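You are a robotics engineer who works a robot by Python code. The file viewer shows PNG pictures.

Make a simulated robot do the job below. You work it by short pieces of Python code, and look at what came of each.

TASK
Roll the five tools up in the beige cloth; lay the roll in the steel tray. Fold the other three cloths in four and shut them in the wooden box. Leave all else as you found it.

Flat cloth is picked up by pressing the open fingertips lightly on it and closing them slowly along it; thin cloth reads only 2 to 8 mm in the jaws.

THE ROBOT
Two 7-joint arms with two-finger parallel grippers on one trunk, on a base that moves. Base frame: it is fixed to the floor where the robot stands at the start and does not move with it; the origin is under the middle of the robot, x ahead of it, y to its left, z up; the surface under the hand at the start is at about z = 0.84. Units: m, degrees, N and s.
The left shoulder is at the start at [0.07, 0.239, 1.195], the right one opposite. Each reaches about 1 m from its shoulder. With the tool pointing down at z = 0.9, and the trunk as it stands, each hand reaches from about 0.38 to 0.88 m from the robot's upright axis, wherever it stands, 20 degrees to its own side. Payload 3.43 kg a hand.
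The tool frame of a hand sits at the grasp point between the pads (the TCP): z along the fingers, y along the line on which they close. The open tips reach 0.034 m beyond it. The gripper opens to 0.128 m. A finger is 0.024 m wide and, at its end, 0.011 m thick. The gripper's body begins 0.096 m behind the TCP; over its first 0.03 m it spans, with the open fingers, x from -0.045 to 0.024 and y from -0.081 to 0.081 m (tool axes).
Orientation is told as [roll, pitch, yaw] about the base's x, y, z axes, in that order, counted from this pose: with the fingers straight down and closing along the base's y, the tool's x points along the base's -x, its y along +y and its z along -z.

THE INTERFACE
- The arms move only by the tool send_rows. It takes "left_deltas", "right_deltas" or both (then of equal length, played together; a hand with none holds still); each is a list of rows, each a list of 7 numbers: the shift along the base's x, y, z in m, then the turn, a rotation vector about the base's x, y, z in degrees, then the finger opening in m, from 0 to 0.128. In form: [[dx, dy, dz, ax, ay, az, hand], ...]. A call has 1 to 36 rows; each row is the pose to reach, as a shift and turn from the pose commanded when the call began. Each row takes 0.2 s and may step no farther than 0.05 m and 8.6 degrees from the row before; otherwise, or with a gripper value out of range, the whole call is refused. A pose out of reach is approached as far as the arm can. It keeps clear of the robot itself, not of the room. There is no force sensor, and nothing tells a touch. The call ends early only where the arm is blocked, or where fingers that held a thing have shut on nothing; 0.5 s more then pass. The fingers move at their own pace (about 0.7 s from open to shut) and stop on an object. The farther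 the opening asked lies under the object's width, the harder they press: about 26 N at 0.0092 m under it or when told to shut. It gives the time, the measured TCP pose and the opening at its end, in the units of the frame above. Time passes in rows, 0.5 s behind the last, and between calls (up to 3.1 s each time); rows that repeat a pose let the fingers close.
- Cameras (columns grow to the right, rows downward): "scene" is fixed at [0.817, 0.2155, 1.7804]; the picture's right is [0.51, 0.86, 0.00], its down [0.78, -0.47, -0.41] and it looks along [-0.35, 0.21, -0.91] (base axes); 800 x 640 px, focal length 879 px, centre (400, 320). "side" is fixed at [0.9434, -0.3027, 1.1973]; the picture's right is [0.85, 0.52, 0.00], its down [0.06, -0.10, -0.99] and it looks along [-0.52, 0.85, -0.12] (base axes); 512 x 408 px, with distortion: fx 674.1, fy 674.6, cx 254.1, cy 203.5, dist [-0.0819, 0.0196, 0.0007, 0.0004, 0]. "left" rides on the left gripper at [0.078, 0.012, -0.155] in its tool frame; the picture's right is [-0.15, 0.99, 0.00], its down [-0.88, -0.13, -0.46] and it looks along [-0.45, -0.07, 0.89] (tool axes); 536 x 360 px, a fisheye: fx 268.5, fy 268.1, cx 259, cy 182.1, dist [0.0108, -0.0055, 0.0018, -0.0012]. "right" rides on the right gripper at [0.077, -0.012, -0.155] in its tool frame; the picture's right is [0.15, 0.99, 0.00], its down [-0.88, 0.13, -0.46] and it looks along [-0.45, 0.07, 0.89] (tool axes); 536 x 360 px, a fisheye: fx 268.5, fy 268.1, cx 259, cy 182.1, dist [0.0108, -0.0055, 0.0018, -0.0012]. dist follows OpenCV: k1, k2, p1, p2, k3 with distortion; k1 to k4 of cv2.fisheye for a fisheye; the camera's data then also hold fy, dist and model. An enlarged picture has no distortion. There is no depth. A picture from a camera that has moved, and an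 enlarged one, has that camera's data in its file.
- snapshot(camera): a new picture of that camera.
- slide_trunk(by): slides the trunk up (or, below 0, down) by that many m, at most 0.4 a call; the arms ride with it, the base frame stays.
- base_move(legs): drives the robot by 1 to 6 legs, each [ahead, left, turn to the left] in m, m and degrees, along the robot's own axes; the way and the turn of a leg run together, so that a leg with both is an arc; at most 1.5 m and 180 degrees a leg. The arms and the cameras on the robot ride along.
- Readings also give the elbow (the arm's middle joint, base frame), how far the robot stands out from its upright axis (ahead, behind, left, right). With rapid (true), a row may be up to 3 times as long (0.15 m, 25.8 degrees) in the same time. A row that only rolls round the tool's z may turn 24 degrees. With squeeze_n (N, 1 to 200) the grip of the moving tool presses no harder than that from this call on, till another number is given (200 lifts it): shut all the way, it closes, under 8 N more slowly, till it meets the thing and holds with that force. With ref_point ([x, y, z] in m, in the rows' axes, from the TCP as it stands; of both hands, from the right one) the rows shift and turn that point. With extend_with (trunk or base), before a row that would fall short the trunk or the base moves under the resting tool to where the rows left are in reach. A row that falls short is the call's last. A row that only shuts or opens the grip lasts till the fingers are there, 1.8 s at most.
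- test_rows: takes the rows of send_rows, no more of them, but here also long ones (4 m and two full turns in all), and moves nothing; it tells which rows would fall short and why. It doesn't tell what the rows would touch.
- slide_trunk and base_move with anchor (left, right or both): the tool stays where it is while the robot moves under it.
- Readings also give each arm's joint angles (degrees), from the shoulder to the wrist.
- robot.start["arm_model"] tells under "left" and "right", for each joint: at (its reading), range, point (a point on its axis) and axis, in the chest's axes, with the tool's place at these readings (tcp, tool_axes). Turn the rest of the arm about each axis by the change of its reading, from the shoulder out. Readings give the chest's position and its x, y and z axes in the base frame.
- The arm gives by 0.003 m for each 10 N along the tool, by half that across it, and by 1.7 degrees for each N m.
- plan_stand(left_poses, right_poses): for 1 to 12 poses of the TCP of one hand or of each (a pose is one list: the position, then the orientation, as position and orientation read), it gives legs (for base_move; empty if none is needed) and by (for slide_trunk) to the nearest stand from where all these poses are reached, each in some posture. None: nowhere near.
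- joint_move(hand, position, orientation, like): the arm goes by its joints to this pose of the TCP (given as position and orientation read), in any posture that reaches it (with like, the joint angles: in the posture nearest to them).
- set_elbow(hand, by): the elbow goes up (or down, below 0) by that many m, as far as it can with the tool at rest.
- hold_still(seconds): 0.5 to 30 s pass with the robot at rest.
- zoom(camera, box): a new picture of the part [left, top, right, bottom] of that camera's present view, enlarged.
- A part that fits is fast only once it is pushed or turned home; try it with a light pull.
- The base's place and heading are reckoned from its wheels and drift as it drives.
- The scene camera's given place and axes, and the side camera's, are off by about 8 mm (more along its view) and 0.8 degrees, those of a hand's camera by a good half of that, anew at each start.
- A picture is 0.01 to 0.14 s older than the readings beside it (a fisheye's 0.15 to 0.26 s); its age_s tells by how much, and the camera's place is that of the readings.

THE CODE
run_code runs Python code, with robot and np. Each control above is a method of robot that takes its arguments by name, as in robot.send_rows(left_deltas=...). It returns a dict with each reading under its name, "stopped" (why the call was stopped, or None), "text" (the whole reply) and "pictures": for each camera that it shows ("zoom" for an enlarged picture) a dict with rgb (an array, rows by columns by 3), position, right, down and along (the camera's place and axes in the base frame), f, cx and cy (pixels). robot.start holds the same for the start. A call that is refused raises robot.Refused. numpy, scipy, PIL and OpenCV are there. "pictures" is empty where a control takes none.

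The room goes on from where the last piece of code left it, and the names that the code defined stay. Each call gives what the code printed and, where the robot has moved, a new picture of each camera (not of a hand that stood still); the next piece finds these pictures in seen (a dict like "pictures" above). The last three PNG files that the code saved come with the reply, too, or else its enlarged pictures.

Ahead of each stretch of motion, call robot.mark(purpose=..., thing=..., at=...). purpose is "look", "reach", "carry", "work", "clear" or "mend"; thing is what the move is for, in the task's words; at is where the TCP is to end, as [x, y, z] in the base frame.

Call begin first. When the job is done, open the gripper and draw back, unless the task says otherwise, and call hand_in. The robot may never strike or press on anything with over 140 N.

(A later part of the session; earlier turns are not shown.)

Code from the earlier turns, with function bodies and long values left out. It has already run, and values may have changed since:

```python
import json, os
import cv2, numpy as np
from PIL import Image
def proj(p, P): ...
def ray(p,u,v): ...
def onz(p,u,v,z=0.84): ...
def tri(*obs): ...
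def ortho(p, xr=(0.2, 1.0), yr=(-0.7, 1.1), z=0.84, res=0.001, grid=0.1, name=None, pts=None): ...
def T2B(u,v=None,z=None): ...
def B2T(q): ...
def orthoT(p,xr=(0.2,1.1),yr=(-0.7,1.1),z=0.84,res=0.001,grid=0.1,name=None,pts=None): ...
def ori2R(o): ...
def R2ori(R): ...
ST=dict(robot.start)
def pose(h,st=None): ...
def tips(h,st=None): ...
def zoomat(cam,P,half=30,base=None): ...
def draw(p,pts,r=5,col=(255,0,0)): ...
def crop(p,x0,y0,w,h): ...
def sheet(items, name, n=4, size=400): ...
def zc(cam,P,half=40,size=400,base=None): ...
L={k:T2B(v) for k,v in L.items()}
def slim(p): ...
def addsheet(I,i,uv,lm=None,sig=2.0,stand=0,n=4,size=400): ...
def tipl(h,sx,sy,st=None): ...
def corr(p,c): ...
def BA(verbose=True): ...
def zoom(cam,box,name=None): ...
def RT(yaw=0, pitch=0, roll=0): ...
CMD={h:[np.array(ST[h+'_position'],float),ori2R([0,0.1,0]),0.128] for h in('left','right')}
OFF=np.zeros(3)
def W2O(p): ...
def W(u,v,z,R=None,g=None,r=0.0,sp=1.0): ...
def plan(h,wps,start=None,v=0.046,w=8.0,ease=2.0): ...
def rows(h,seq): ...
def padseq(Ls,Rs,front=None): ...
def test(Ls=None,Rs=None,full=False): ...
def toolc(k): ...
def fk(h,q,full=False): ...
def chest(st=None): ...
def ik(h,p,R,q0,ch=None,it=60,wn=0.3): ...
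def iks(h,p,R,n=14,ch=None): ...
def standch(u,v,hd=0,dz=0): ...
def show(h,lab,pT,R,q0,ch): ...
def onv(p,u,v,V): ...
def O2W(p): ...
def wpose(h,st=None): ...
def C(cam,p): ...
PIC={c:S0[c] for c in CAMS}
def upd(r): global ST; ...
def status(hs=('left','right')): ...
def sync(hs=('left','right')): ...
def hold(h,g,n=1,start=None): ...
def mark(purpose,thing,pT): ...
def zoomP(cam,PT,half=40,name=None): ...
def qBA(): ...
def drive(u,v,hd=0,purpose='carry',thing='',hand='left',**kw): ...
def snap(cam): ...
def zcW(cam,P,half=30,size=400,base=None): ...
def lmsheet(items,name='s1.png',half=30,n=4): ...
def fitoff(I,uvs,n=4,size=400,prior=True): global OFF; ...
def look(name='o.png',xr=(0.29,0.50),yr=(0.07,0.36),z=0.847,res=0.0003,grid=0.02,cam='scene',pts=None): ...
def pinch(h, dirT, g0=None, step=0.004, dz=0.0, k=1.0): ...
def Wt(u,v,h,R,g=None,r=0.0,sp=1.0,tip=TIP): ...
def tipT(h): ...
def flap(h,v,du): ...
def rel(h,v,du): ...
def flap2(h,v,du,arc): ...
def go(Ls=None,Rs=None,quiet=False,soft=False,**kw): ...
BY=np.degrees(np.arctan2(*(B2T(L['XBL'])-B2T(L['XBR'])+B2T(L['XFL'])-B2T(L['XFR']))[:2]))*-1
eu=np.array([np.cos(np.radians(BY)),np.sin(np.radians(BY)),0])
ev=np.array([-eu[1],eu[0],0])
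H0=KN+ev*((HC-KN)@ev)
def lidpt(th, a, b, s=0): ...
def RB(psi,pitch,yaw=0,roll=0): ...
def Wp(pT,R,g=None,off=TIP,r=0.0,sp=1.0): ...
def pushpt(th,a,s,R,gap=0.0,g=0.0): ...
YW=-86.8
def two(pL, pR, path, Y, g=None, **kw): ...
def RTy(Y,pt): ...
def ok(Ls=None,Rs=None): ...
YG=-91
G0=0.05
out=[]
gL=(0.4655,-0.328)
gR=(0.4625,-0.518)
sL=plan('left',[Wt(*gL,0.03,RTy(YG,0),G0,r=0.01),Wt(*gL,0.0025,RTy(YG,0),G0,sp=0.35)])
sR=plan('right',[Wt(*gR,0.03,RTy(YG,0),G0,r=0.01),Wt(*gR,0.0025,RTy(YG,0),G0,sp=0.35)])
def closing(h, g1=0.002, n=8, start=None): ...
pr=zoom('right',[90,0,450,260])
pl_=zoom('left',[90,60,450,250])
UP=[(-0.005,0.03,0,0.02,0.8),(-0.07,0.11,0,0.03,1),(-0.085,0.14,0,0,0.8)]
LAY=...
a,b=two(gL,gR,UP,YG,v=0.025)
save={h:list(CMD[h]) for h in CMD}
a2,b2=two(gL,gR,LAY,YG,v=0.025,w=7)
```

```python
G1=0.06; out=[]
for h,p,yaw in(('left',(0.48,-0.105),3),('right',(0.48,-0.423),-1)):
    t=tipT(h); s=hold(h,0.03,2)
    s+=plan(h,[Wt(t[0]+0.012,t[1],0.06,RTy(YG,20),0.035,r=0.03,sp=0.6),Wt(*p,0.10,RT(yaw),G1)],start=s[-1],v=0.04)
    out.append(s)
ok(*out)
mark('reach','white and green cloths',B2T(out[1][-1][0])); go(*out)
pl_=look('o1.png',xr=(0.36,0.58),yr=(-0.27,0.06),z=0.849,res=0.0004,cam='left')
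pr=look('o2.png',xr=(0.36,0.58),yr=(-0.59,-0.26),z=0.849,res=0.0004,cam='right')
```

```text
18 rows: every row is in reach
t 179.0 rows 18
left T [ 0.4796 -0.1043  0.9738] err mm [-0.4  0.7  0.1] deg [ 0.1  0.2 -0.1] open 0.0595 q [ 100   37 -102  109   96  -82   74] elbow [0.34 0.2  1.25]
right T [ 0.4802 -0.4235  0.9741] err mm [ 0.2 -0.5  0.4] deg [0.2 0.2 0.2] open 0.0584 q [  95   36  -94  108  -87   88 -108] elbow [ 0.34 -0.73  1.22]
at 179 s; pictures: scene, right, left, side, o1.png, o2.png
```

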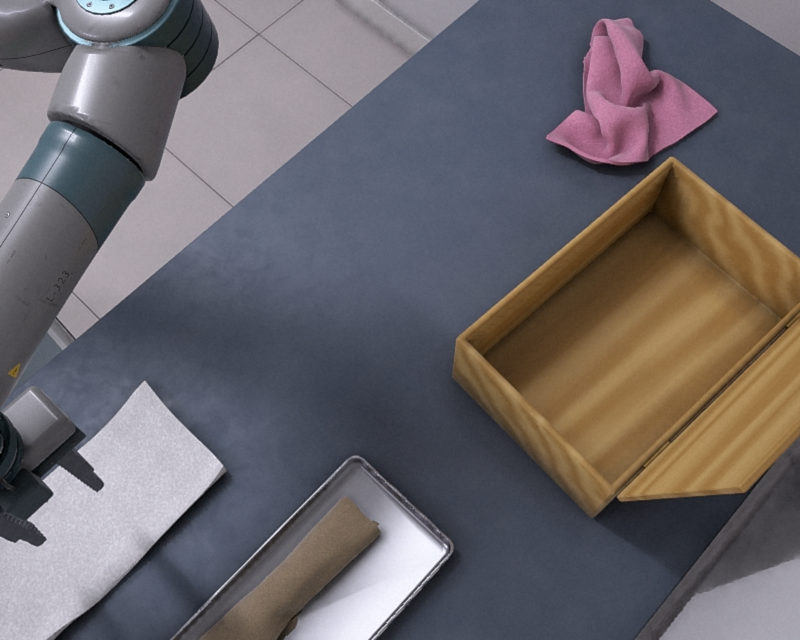

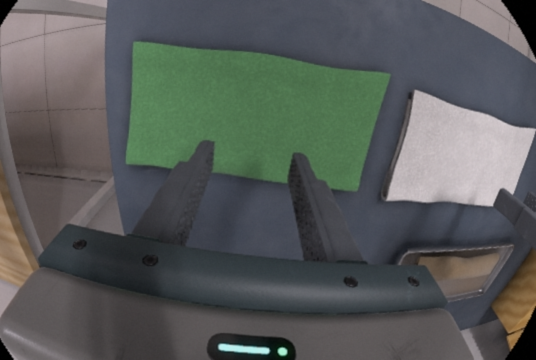

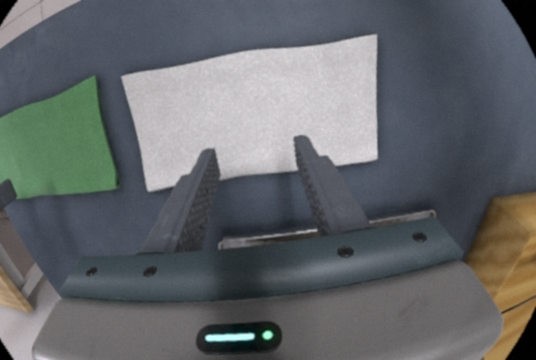

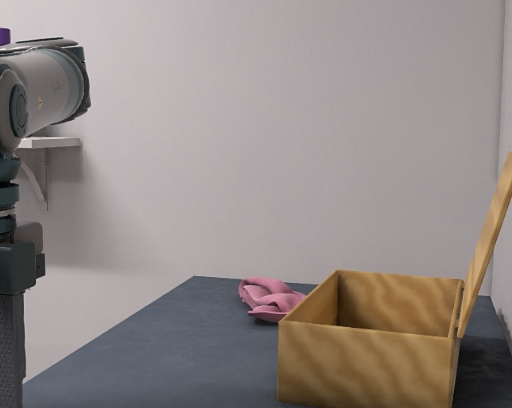

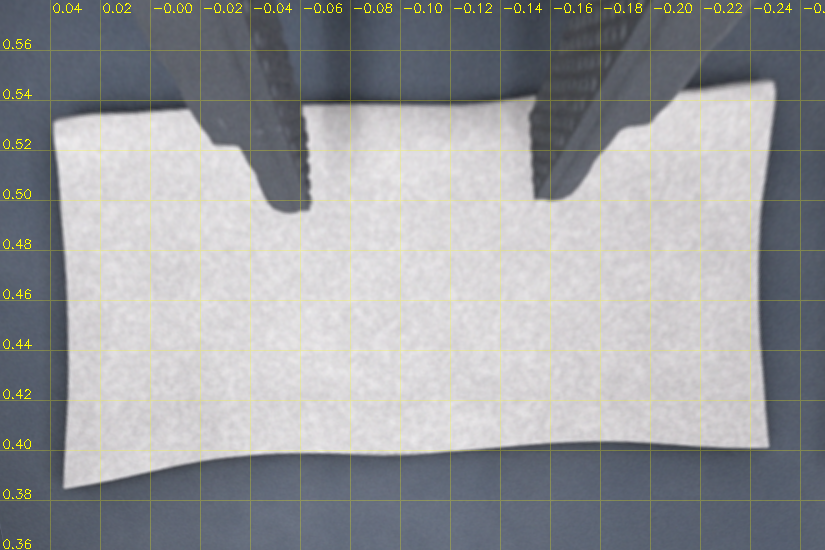

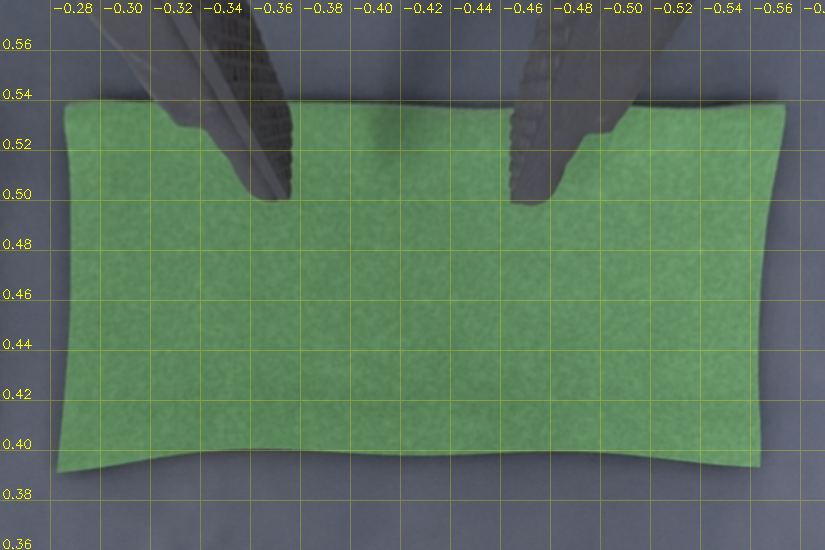

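```python
wL=(0.472,-0.1060); wR=(0.471,-0.4258)
sL=plan('left',[Wt(*wL,0.035,RT(2.8),G1,r=0.02),Wt(*wL,0.0058,RT(2.8),G1,sp=0.35)])
sR=plan('right',[Wt(*wR,0.035,RT(-1),G1,r=0.02),Wt(*wR,0.0058,RT(-1),G1,sp=0.35)])
ok(sL,sR)
mark('reach','white and green cloths',B2T(sR[-1][0])); go(sL,sR); print(tipT('left'),tipT('right'))
go(closing('left',0.004,10),closing('right',0.004,10))
a=zoom('left',[150,10,370,230]); b=zoom('right',[150,10,370,230]); sheet([('l',a),('r',b)],'s1.png',n=2,size=536)
z=zoom('scene',[0,380,260,640],'z2')
```

```text
6 rows: every row is in reach
t 180.6 rows 6
left T [ 0.4715 -0.1059  0.8818] err mm [-0.5  0.1  2.3] deg [0.1 0.1 0.1] open 0.0595 q [  93   36 -106  110   88  -76   77] elbow [0.34 0.2  1.2 ]
right T [ 0.4711 -0.4268  0.8818] err mm [ 0.1 -1.   2.3] deg [0.1 0.1 0.3] open 0.0582 q [  87   36  -97  109  -96   82 -107] elbow [ 0.34 -0.74  1.17]
[ 0.4715 -0.1058  0.0081] [ 0.471  -0.4268  0.0081]
t 184.8 rows 10
left T [ 0.4717 -0.1057  0.8814] err mm [-0.3  0.3  1.6] deg [0.4 0.2 0.1] open 0.009 q [  93   36 -106  109   87  -76   77] elbow [0.35 0.2  1.21]
right T [ 0.4717 -0.4261  0.8817] err mm [ 0.7 -0.3  1.9] deg [ 0.4 -0.   0.3] open 0.0088 q [  87   36  -98  108  -96   81 -107] elbow [ 0.34 -0.74  1.17]
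at 185 s; pictures: scene, right, left, side, s1.png, z2.png
```

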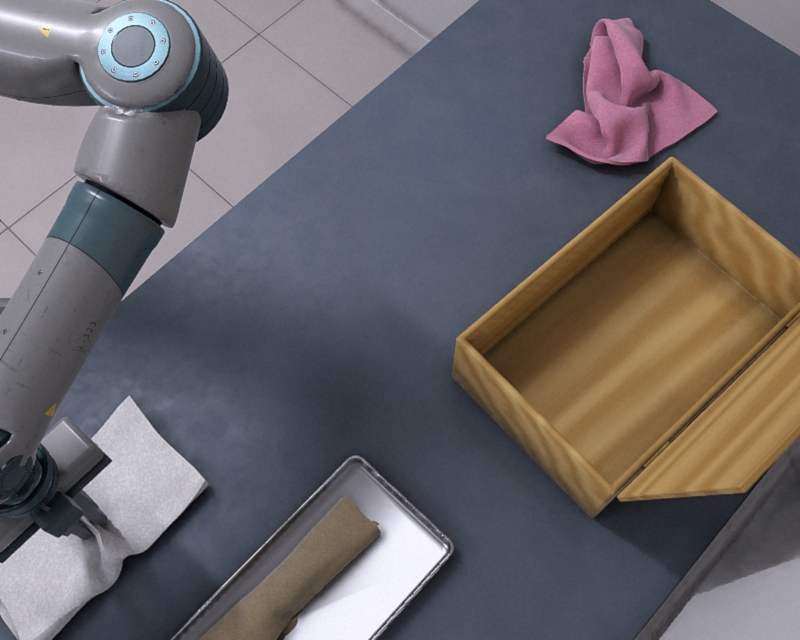

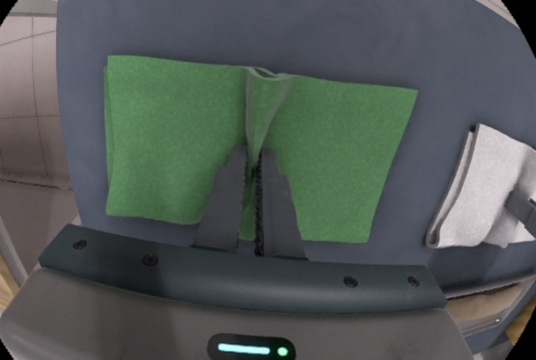

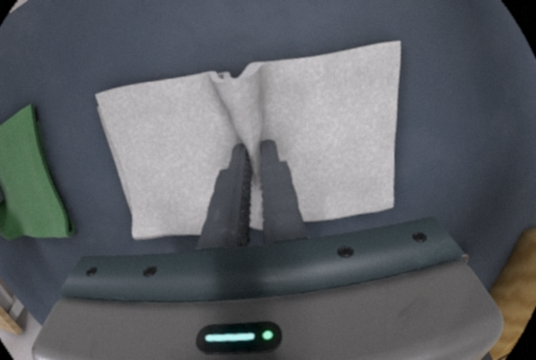

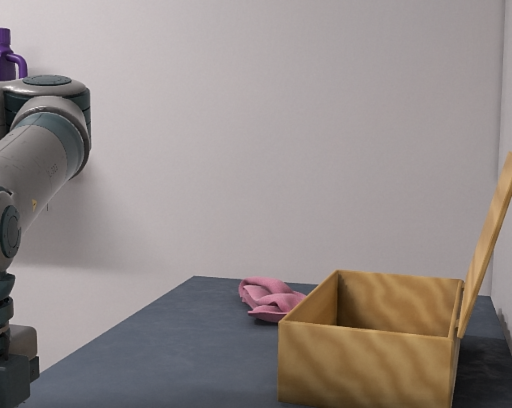

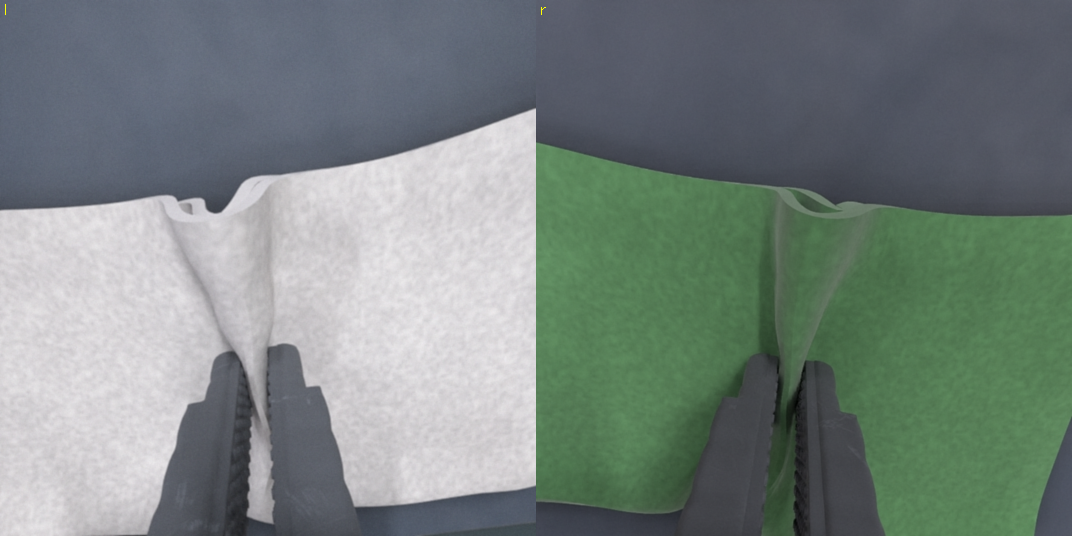

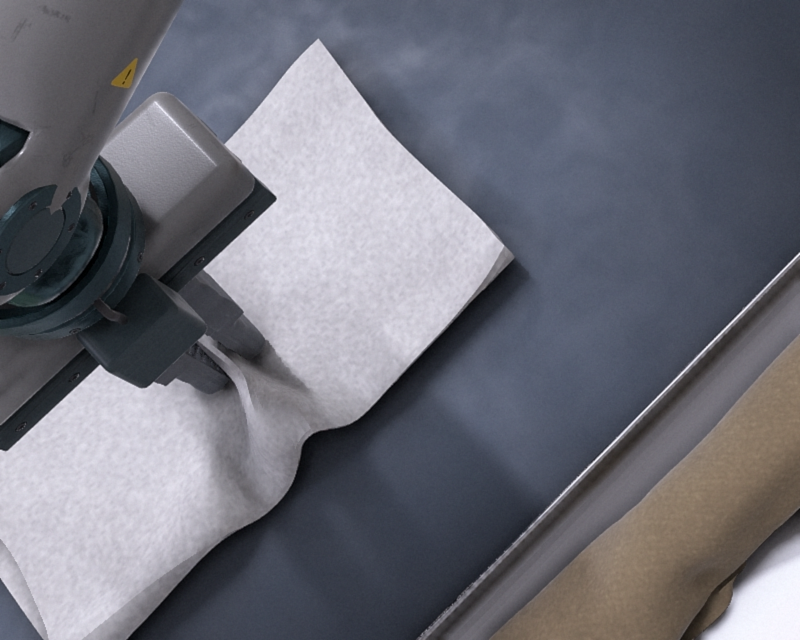

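```python
sL=plan('left',[Wt(*wL,0.06,RT(2.8),0.002,r=0.01,sp=0.7),Wt(*wL,0.17,RT(2.8),0.002)],v=0.025)
sR=plan('right',[Wt(*wR,0.06,RT(-1),0.002,r=0.01,sp=0.7),Wt(*wR,0.17,RT(-1),0.002)],v=0.025)
sL=[(p,R,0.0005) for p,R,g in sL]; sR=[(p,R,0.0005) for p,R,g in sR]
ok(sL,sR)
mark('carry','white and green cloths',B2T(sR[-1][0])); go(sL,sR,soft=True)
a=zoom('left',[170,10,340,180]); b=zoom('right',[170,10,340,180]); sheet([('l',a),('r',b)],'s1.png',n=2,size=536)
a=zoom('left',[0,100,150,280]); b=zoom('right',[386,100,536,280]); sheet([('l',a),('r',b)],'s2.png',n=2,size=536)
```

```text
10 rows: every row is in reach
t 187.2 rows 10
left T [ 0.4716 -0.1059  1.0434] err mm [-0.4  0.1 -0.3] deg [0.3 0.2 0.1] open 0.0088 q [106  37 -98 109 102 -87  74] elbow [0.33 0.2  1.29]
right T [ 0.4714 -0.4272  1.0439] err mm [ 0.4 -1.4  0.2] deg [0.4 0.1 0.2] open 0.0086 q [ 100   36  -91  108  -80   92 -108] elbow [ 0.33 -0.74  1.26]
at 189 s; pictures: scene, right, left, side, s1.png, s2.png
```

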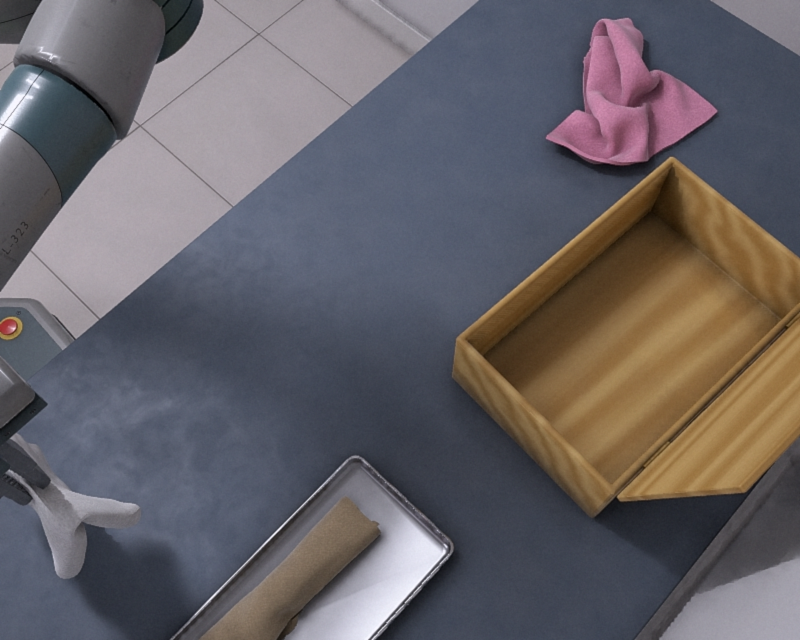

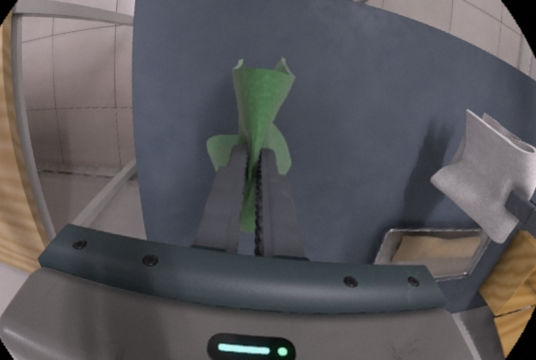

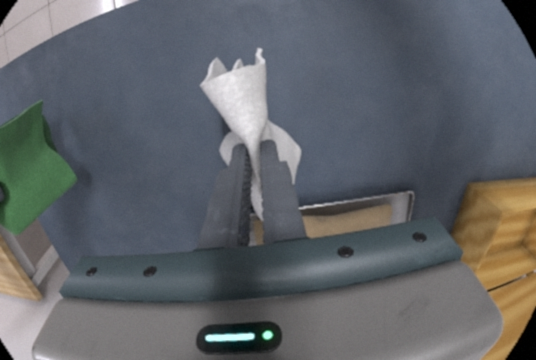

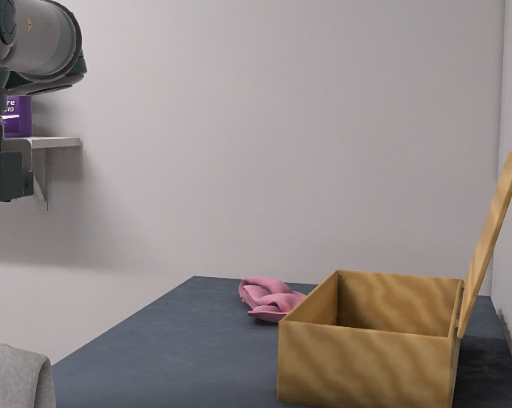

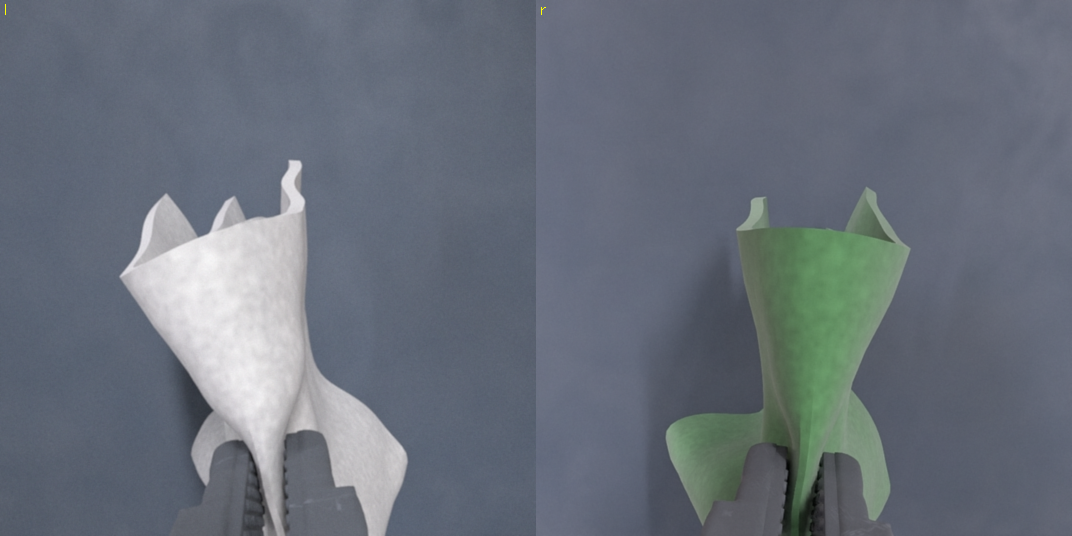

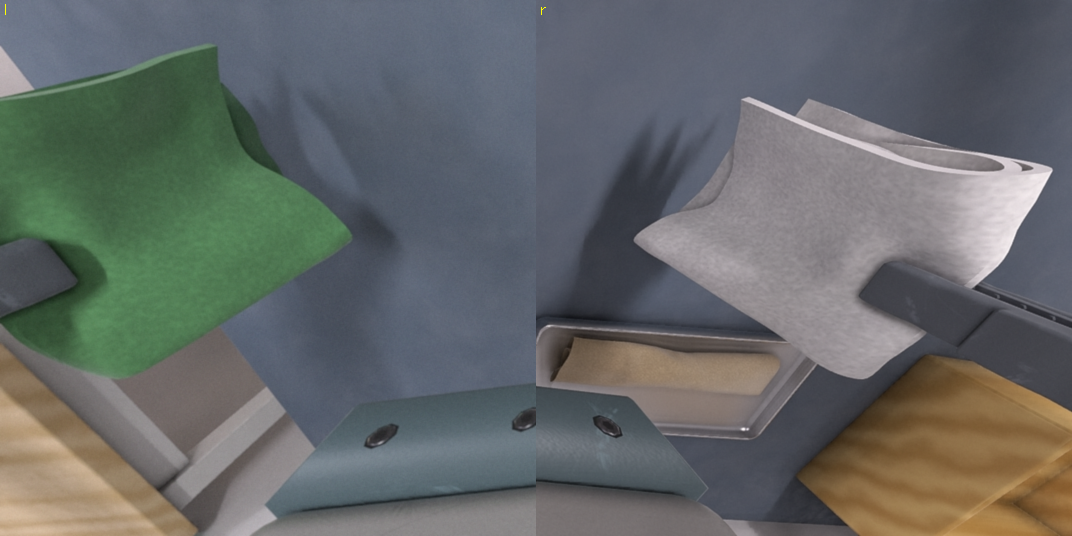

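```python
x,y,hd=ST['robot x, y, heading']; bT=B2T(O2W([x,y,0])); hT=hd-np.degrees(OFF[2])-15; print(bT,hT)
def relT(a,b):
    t=np.radians(hT); return bT[0]+a*np.cos(t)-b*np.sin(t), bT[1]+a*np.sin(t)+b*np.cos(t)
sL=plan('left',[Wt(*relT(0.755,0.235),0.255,RT(hT),0.0005)],v=0.035)
sR=plan('right',[Wt(*relT(0.755,-0.235),0.255,RT(hT),0.0005)],v=0.035)
ok(sL,sR)
mark('carry','white and green cloths',B2T(sR[-1][0])); go(sL,sR)
r=drive(-0.012,0.453,BY,'carry','white and green cloths','right')
```

```text
[-0.0958 -0.2647  0.    ] -0.543656617124892
9 rows: every row is in reach
t 194.5 rows 9
left T [ 0.6611 -0.0369  1.1288] err mm [-0.3  0.   0.1] deg [ 0.2 -0.  -0. ] open 0.0088 q [107  26 -96  60 102 -99  34] elbow [0.36 0.13 1.31]
right T [ 0.6576 -0.5081  1.129 ] err mm [ 0.6 -1.2  0.3] deg [0.3 0.3 0.3] open 0.0086 q [ 104   26  -89   59  -82  102 -146] elbow [ 0.36 -0.66  1.29]
leg [ 0.062  0.72  -2.326] None now [-0.016   0.4535  0.    ] 11.4 t 198.8
left T [0.7509 0.646  1.1287] err mm [-0.2  0.6 -0. ] deg [0.  0.2 0.2] open 0.0088 q [107  26 -96  59 102 -99  34] elbow [0.46 0.82 1.31]
right T [0.7268 0.1755 1.1285] err mm [ 2.3 -0.7 -0.2] deg [0.3 0.2 0.5] open 0.0086 q [ 104   26  -89   59  -82  102 -146] elbow [0.42 0.03 1.29]
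at 199 s; pictures: scene, right, left, side
```

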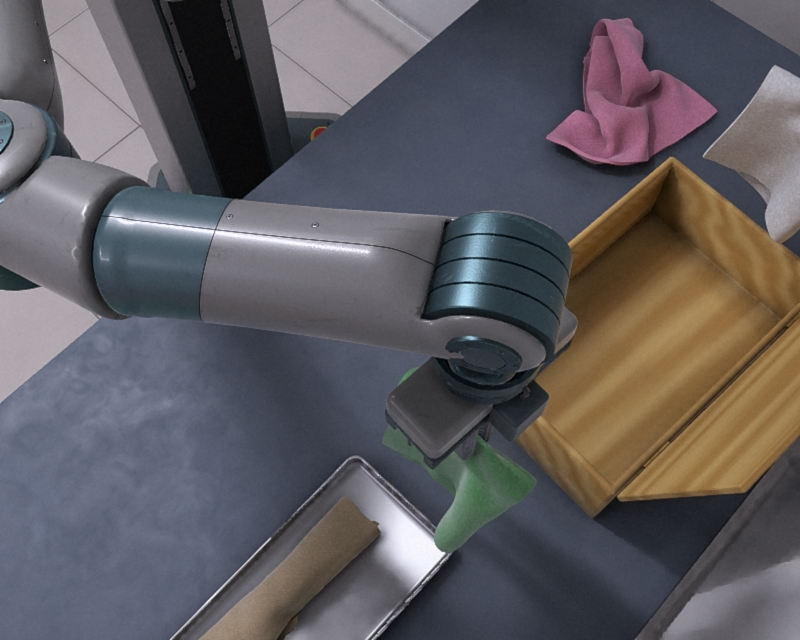

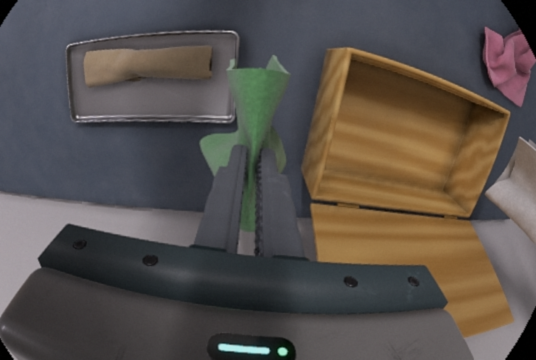

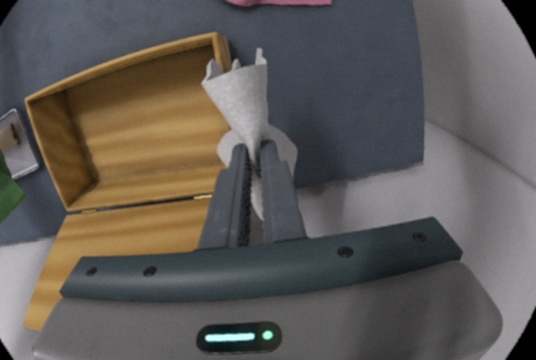

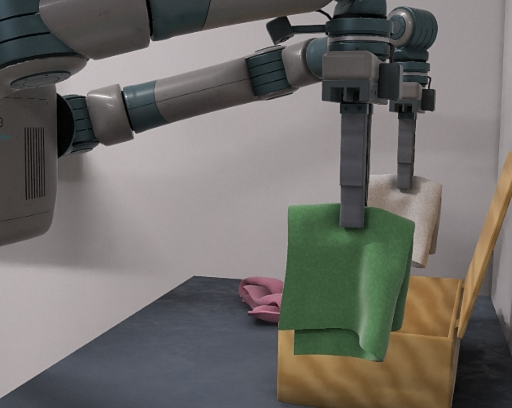

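```python
for k in ('FR','FL','BR','BL'): L['R'+k]=L['X'+k]*[1,1,0]+[0,0,0.949]
I11=lmsheet([('right','RFR'),('right','RFL'),('right','RBR'),('right','PFL'),('left','RFR'),('left','RFL'),('left','RBR'),('left','TBL')])
z=zoom('side',[260,165,450,375],'z1')
```

```text
at 204 s; pictures: s1.png, z1.png
```

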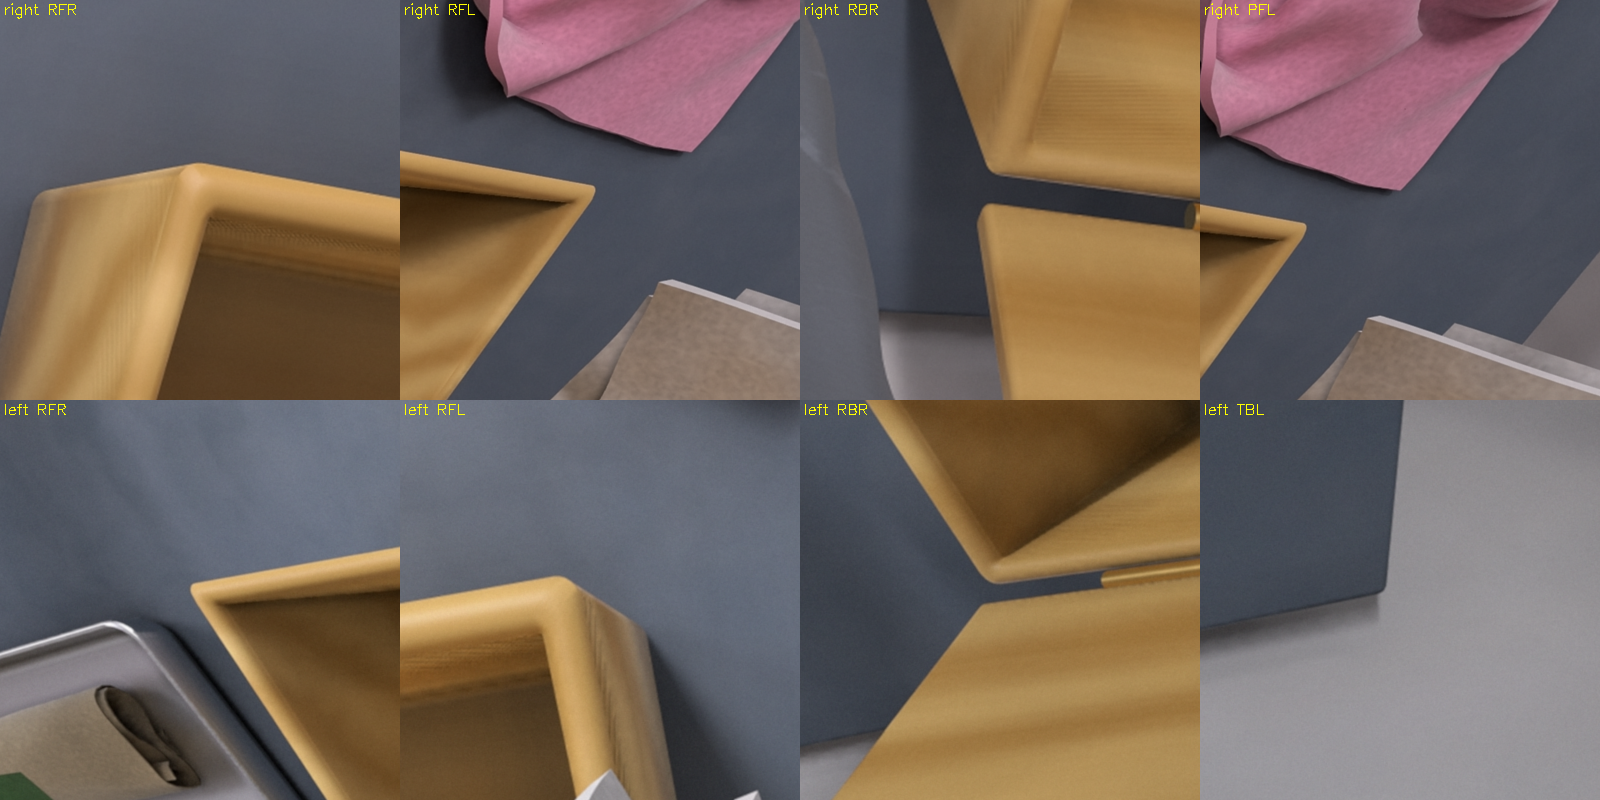

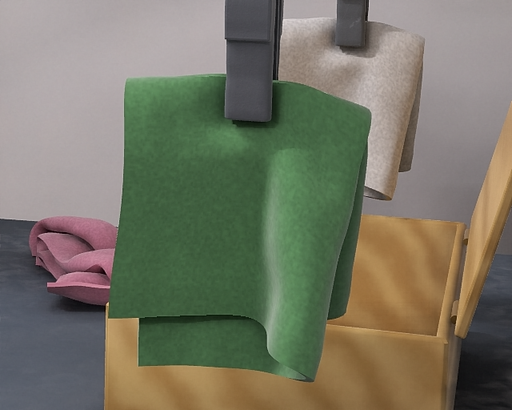

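```python
fitoff(I11,[(194,166),(596,186),(987,172),(1400,191),(190,585),(570,577),(991,584),(1386,592)])
z=zoom('left',[2,120,32,155],'z1')
status()
```

```text
OFF [-3.4 -3.6] -0.46 res [ 0.2  0.3  0.3 -3.3 -0.4 -0.5  0.3 -1.1 -0.6  3.2  0.9 -1.1 -1.6  3.7
  0.8 -1.2 -0.1]
left T [0.7559 0.6493 1.1287] err mm [-0.2  0.6 -0. ] deg [0.  0.2 0.2] open 0.0088 q [107  26 -96  59 102 -99  34] elbow [0.47 0.82 1.31]
right T [0.7326 0.1788 1.1285] err mm [ 2.3 -0.7 -0.2] deg [0.3 0.2 0.5] open 0.0086 q [ 104   26  -89   59  -82  102 -146] elbow [0.43 0.03 1.29]
at 204 s; pictures: z1.png
```

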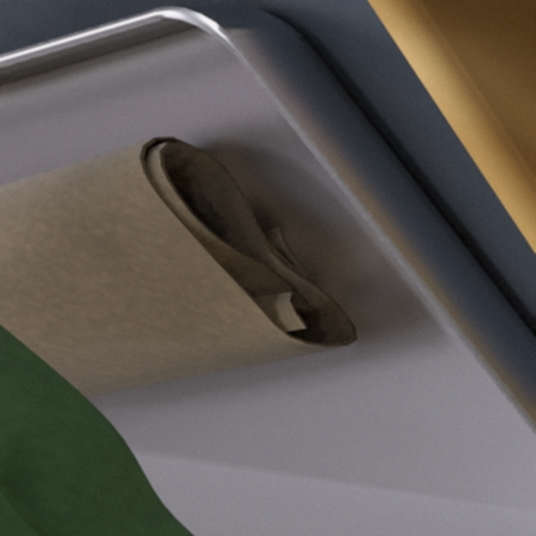

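```python
CMD['right'][0]=CMD['right'][0]+T2B([0.002,-0.0005,0])
def bx(a,s,h):
    q=H0-eu*a+ev*s; return q[0],q[1],h
AC=0.114
def Wb(s,h,roll,g=None,r=0.0,sp=1.0,a=AC): return Wt(*bx(a,s,h),RB(0,0,0,roll),g,r=r,sp=sp)
sR=plan('right',[Wb(-0.225,0.165,-2,r=0.03),Wb(-0.165,0.143,-8,r=0.02),Wb(-0.115,0.122,-13,r=0.02),Wb(-0.075,0.092,-17)],v=0.024,w=6)
sL=plan('left',[Wb(0.24,0.245,0)],v=0.02)
fin=plan('right',[Wb(-0.045,0.058,-21,r=0.02),Wb(-0.028,0.034,-24)],start=sR[-1],v=0.018)
ok(sL,sR+fin)
mark('carry','green cloth',B2T(fin[-1][0])); go(sL,sR,soft=True)
z=zoom('right',[90,20,360,260],'z1'); z=zoom('left',[0,60,170,260],'z2')
```

```text
21 rows: every row is in reach
t 207.8 rows 14
left T [0.752  0.693  1.1189] err mm [-0.7  2.   0.2] deg [-0.1  0.2  0.1] open 0.0088 q [106  30 -96  62 101 -99  32] elbow [0.46 0.86 1.3 ]
right T [0.738  0.3881 0.964 ] err mm [ 0.5  1.8 -0.2] deg [0.4 0.2 0.5] open 0.0085 q [  93   -2  -99   47  -93   98 -132] elbow [0.48 0.24 1.22]
at 208 s; pictures: scene, right, left, side, z1.png, z2.png
```

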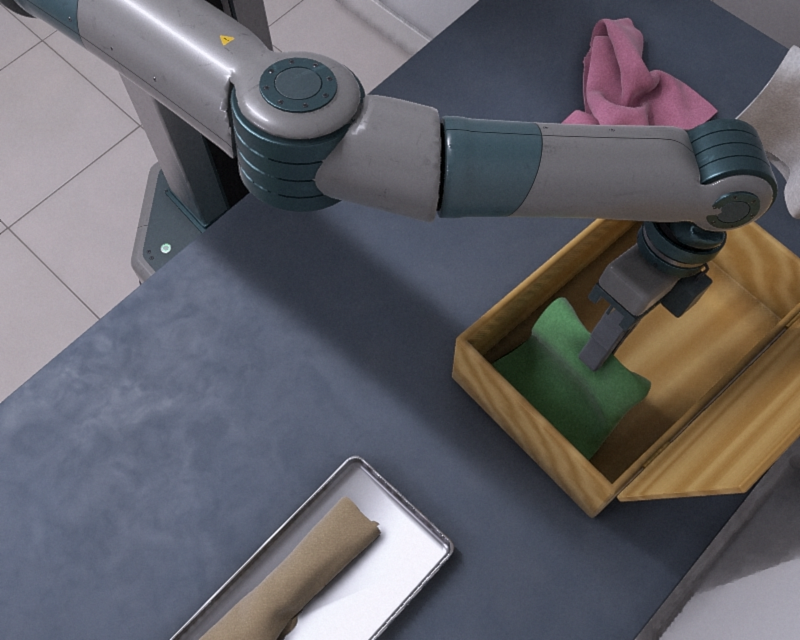

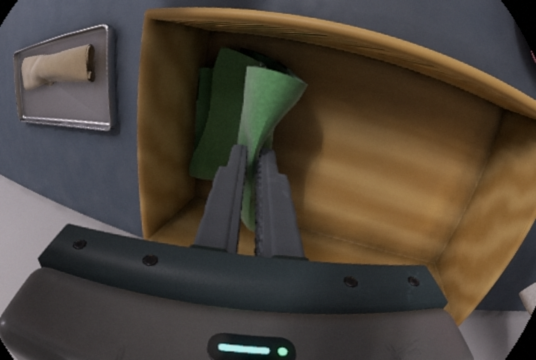

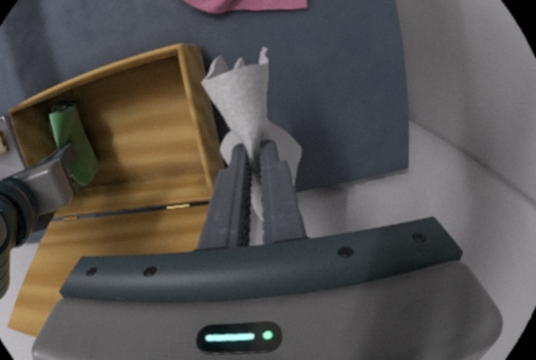

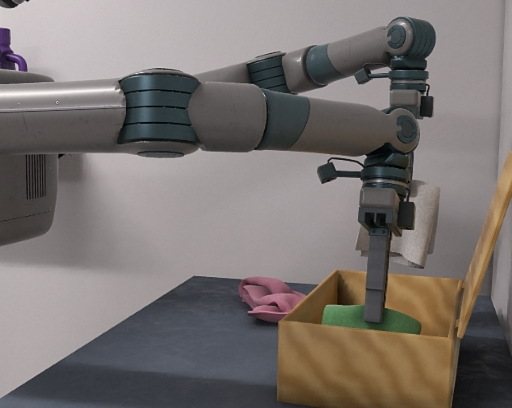

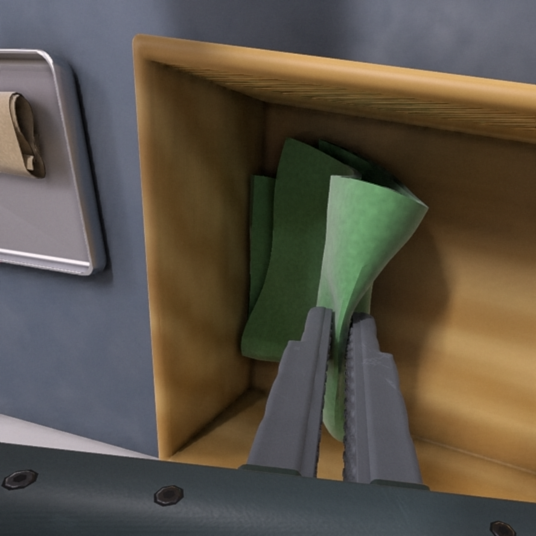

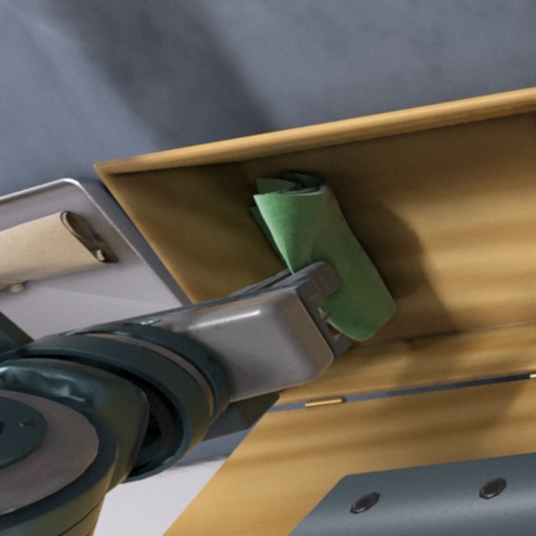

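```python
fin=plan('right',[Wb(-0.042,0.058,-21,r=0.02),Wb(-0.022,0.032,-25)],v=0.016)
ok(None,fin)
mark('carry','green cloth',B2T(fin[-1][0])); go(None,fin,soft=True)
z=zoom('right',[70,20,340,260],'z1'); z=zoom('scene',[480,280,680,470],'z2')
```

```text
8 rows: right hand would fall short: row 7, 8 (row 7: joint 2 at its end (1 is at the shoulder); short by 0.005 m and 1.0 degrees; no clear posture reaches the last pose from here; it does with the base 0.1 m ahead and 0.0 to the left; it does with the tool turned by [25.0, -14.0, 9.0] degrees about the base axes; with extend_with the robot looks for a place from which the rows are in reach)
Traceback (most recent call last):
  File "code79", line 3, in <module>
    ok(None,fin)
    ~~^^^^^^^^^^
  File "code68", line 4, in ok
    r=test(Ls,Rs); assert 'every row is in reach' in r['text'], 'not in reach'
                          ^^^^^^^^^^^^^^^^^^^^^^^^^^^^^^^^^^^^
AssertionError: not in reach
at 208 s; pictures: scene, side
```

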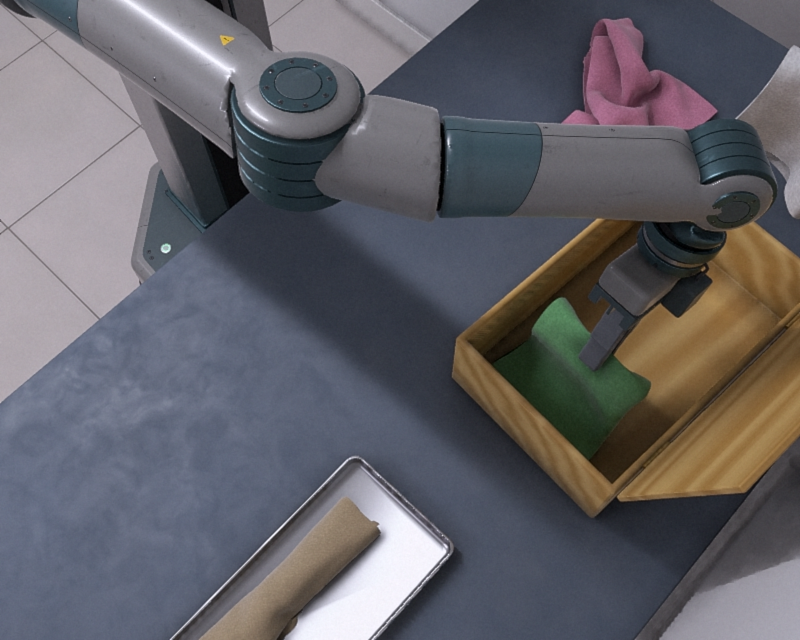

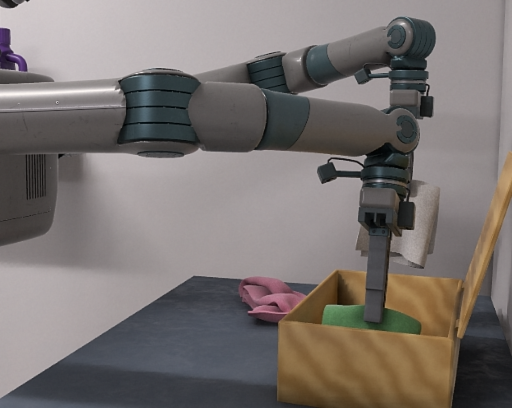

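```python
fin=plan('right',[Wb(-0.042,0.058,-19,r=0.02),Wb(-0.022,0.032,-20)],v=0.016)
ok(None,fin)
mark('carry','green cloth',B2T(fin[-1][0])); go(None,fin,soft=True)
z=zoom('right',[70,20,340,260],'z1'); z=zoom('scene',[480,280,680,470],'z2')
```

```text
8 rows: every row is in reach
t 210.1 rows 8
right T [0.7421 0.4435 0.9037] err mm [1.9 2.6 0.1] deg [-0.1  0.3  0.2] open 0.0085 q [  87  -16 -102   25  -96   96 -139] elbow [0.46 0.34 1.17]
at 210 s; pictures: scene, right, side, z1.png, z2.png
```

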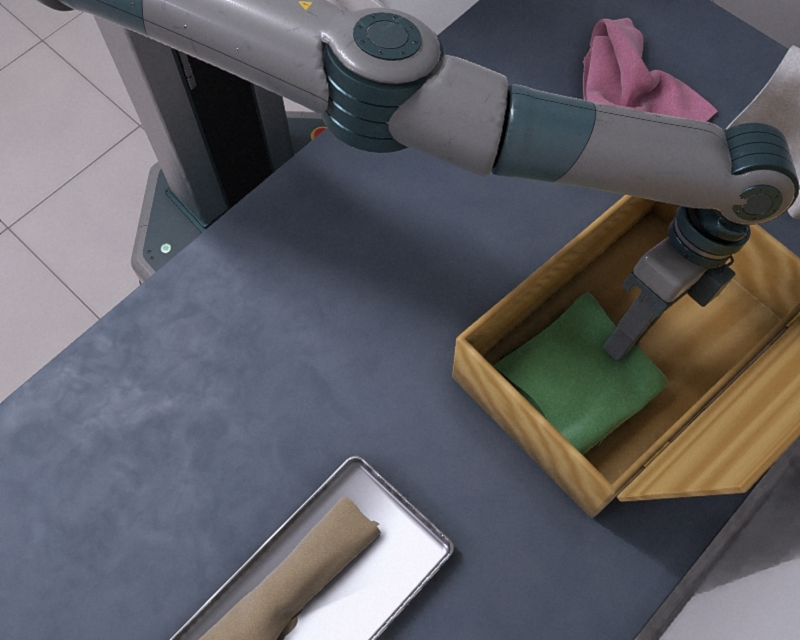

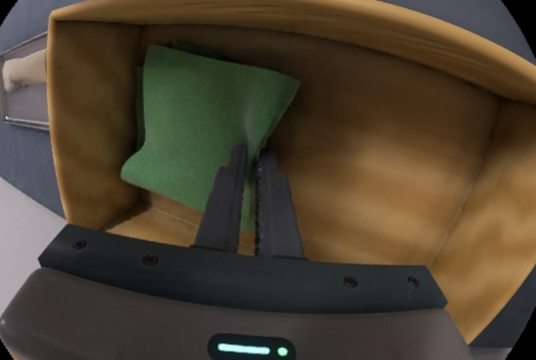

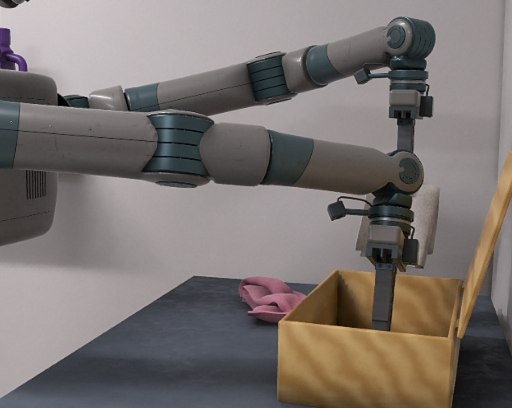

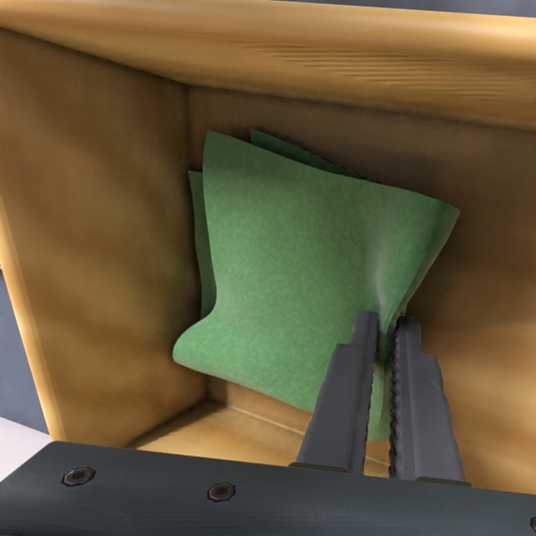

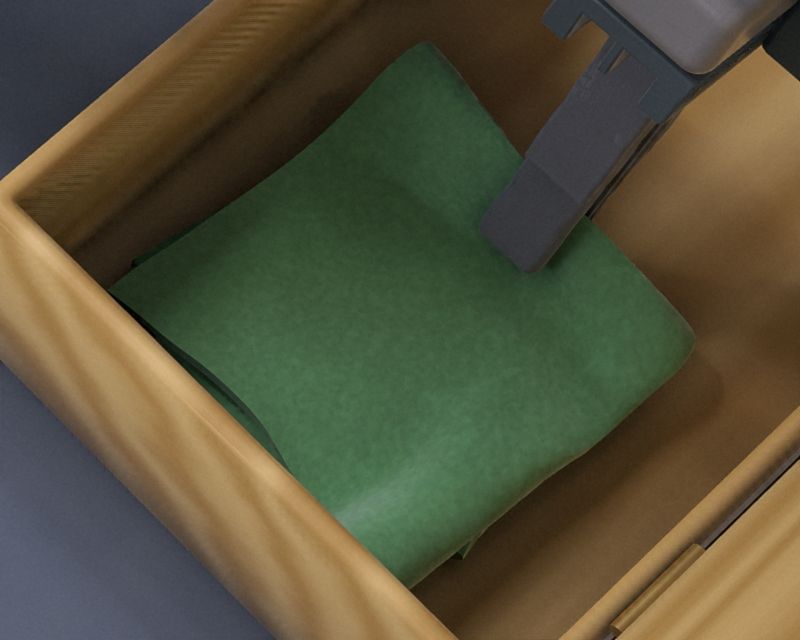

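```python
CMD['right'][0]=CMD['right'][0]+T2B([0.0012,0.002,0])
s=plan('right',[Wb(-0.008,0.030,-15)],v=0.008,w=4)
s2=hold('right',0.036,2,start=s[-1])
s2+=plan('right',[Wb(-0.002,0.09,-10,0.036,r=0.03,sp=0.6),Wb(-0.06,0.17,0,0.04,a=0.17,r=0.04),Wt(0.55,0.33,0.17,RT(-20),0.04)],start=s2[-1],v=0.04)
ok(None,s+s2)
mark('carry','green cloth',B2T(s[-1][0])); go(None,s,soft=True)
mark('clear','green cloth',B2T(s2[-1][0])); go(None,s2,soft=True)
z=zoom('scene',[480,270,690,470],'z2'); z=zoom('left',[10,60,150,200],'z1')
```

```text
16 rows: every row is in reach
t 211.9 rows 3
right T [0.7389 0.4516 0.9027] err mm [-1.9 -0.4  0.2] deg [0.2 0.2 0.3] open 0.0085 q [  88  -12 -100   34  -94   93 -135] elbow [0.47 0.31 1.17]
t 216.0 rows 13
right T [0.5484 0.329  1.044 ] err mm [-1.6 -1.   0.3] deg [0.4 0.2 0.6] open 0.039 q [ 99  29 -88 107 -81  93 -85] elbow [0.43 0.01 1.26]
at 216 s; pictures: scene, right, side, z2.png, z1.png
```

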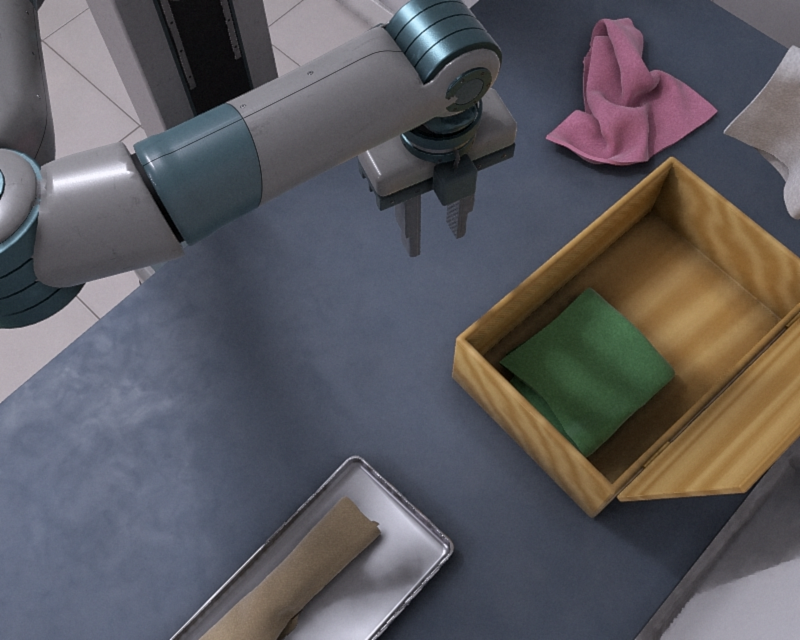

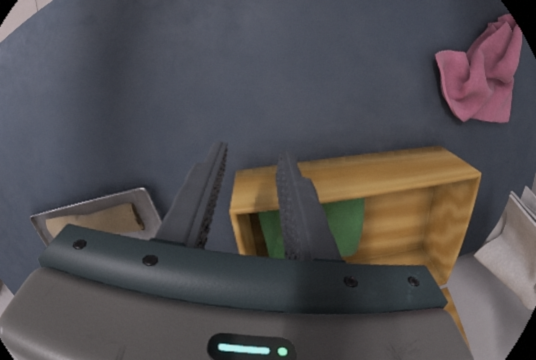

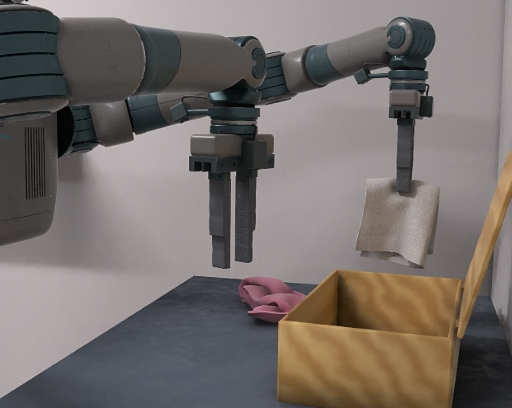

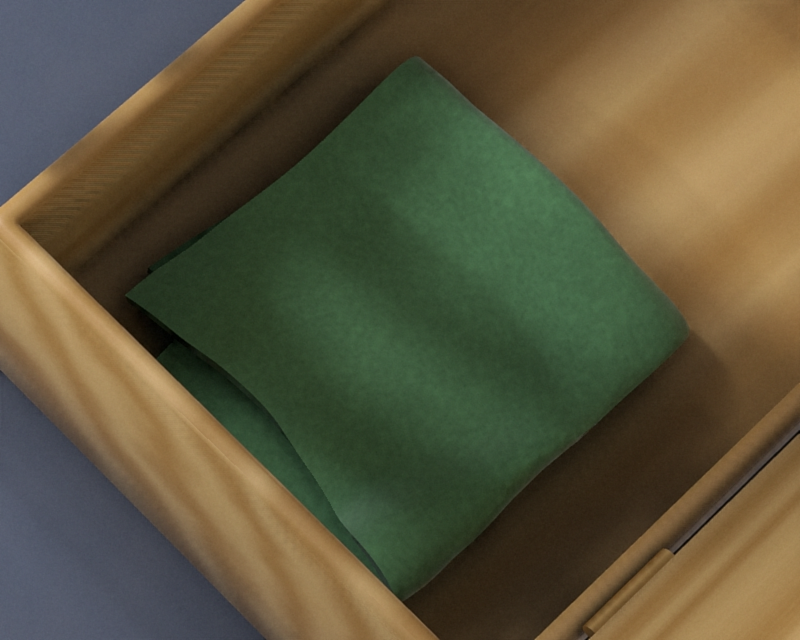

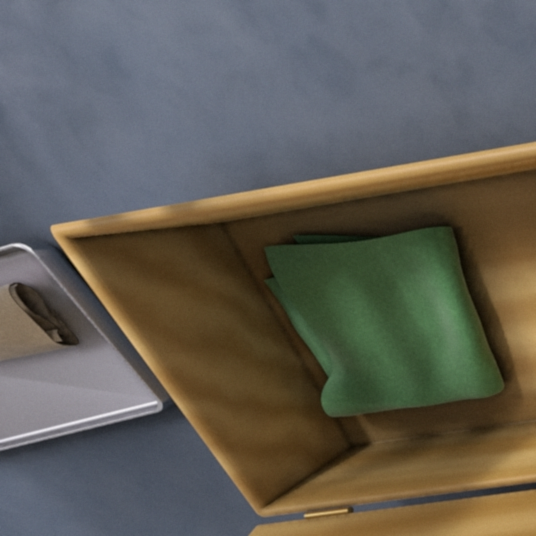

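```python
p1=look('o1.png',xr=(0.62,0.86),yr=(0.27,0.50),z=0.866,res=0.0004)
p2=look('o2.png',xr=(0.62,0.86),yr=(0.27,0.50),z=0.866,res=0.0004,cam='left')
a=np.array(Image.open('o1.png')); b=np.array(Image.open('o2.png')); Image.fromarray(np.clip(np.hstack([a,b])*1.5,0,255).astype(np.uint8)).save('o3.png'); os.remove('o1.png'); os.remove('o2.png')
```

```text
at 216 s; pictures: o3.png
```

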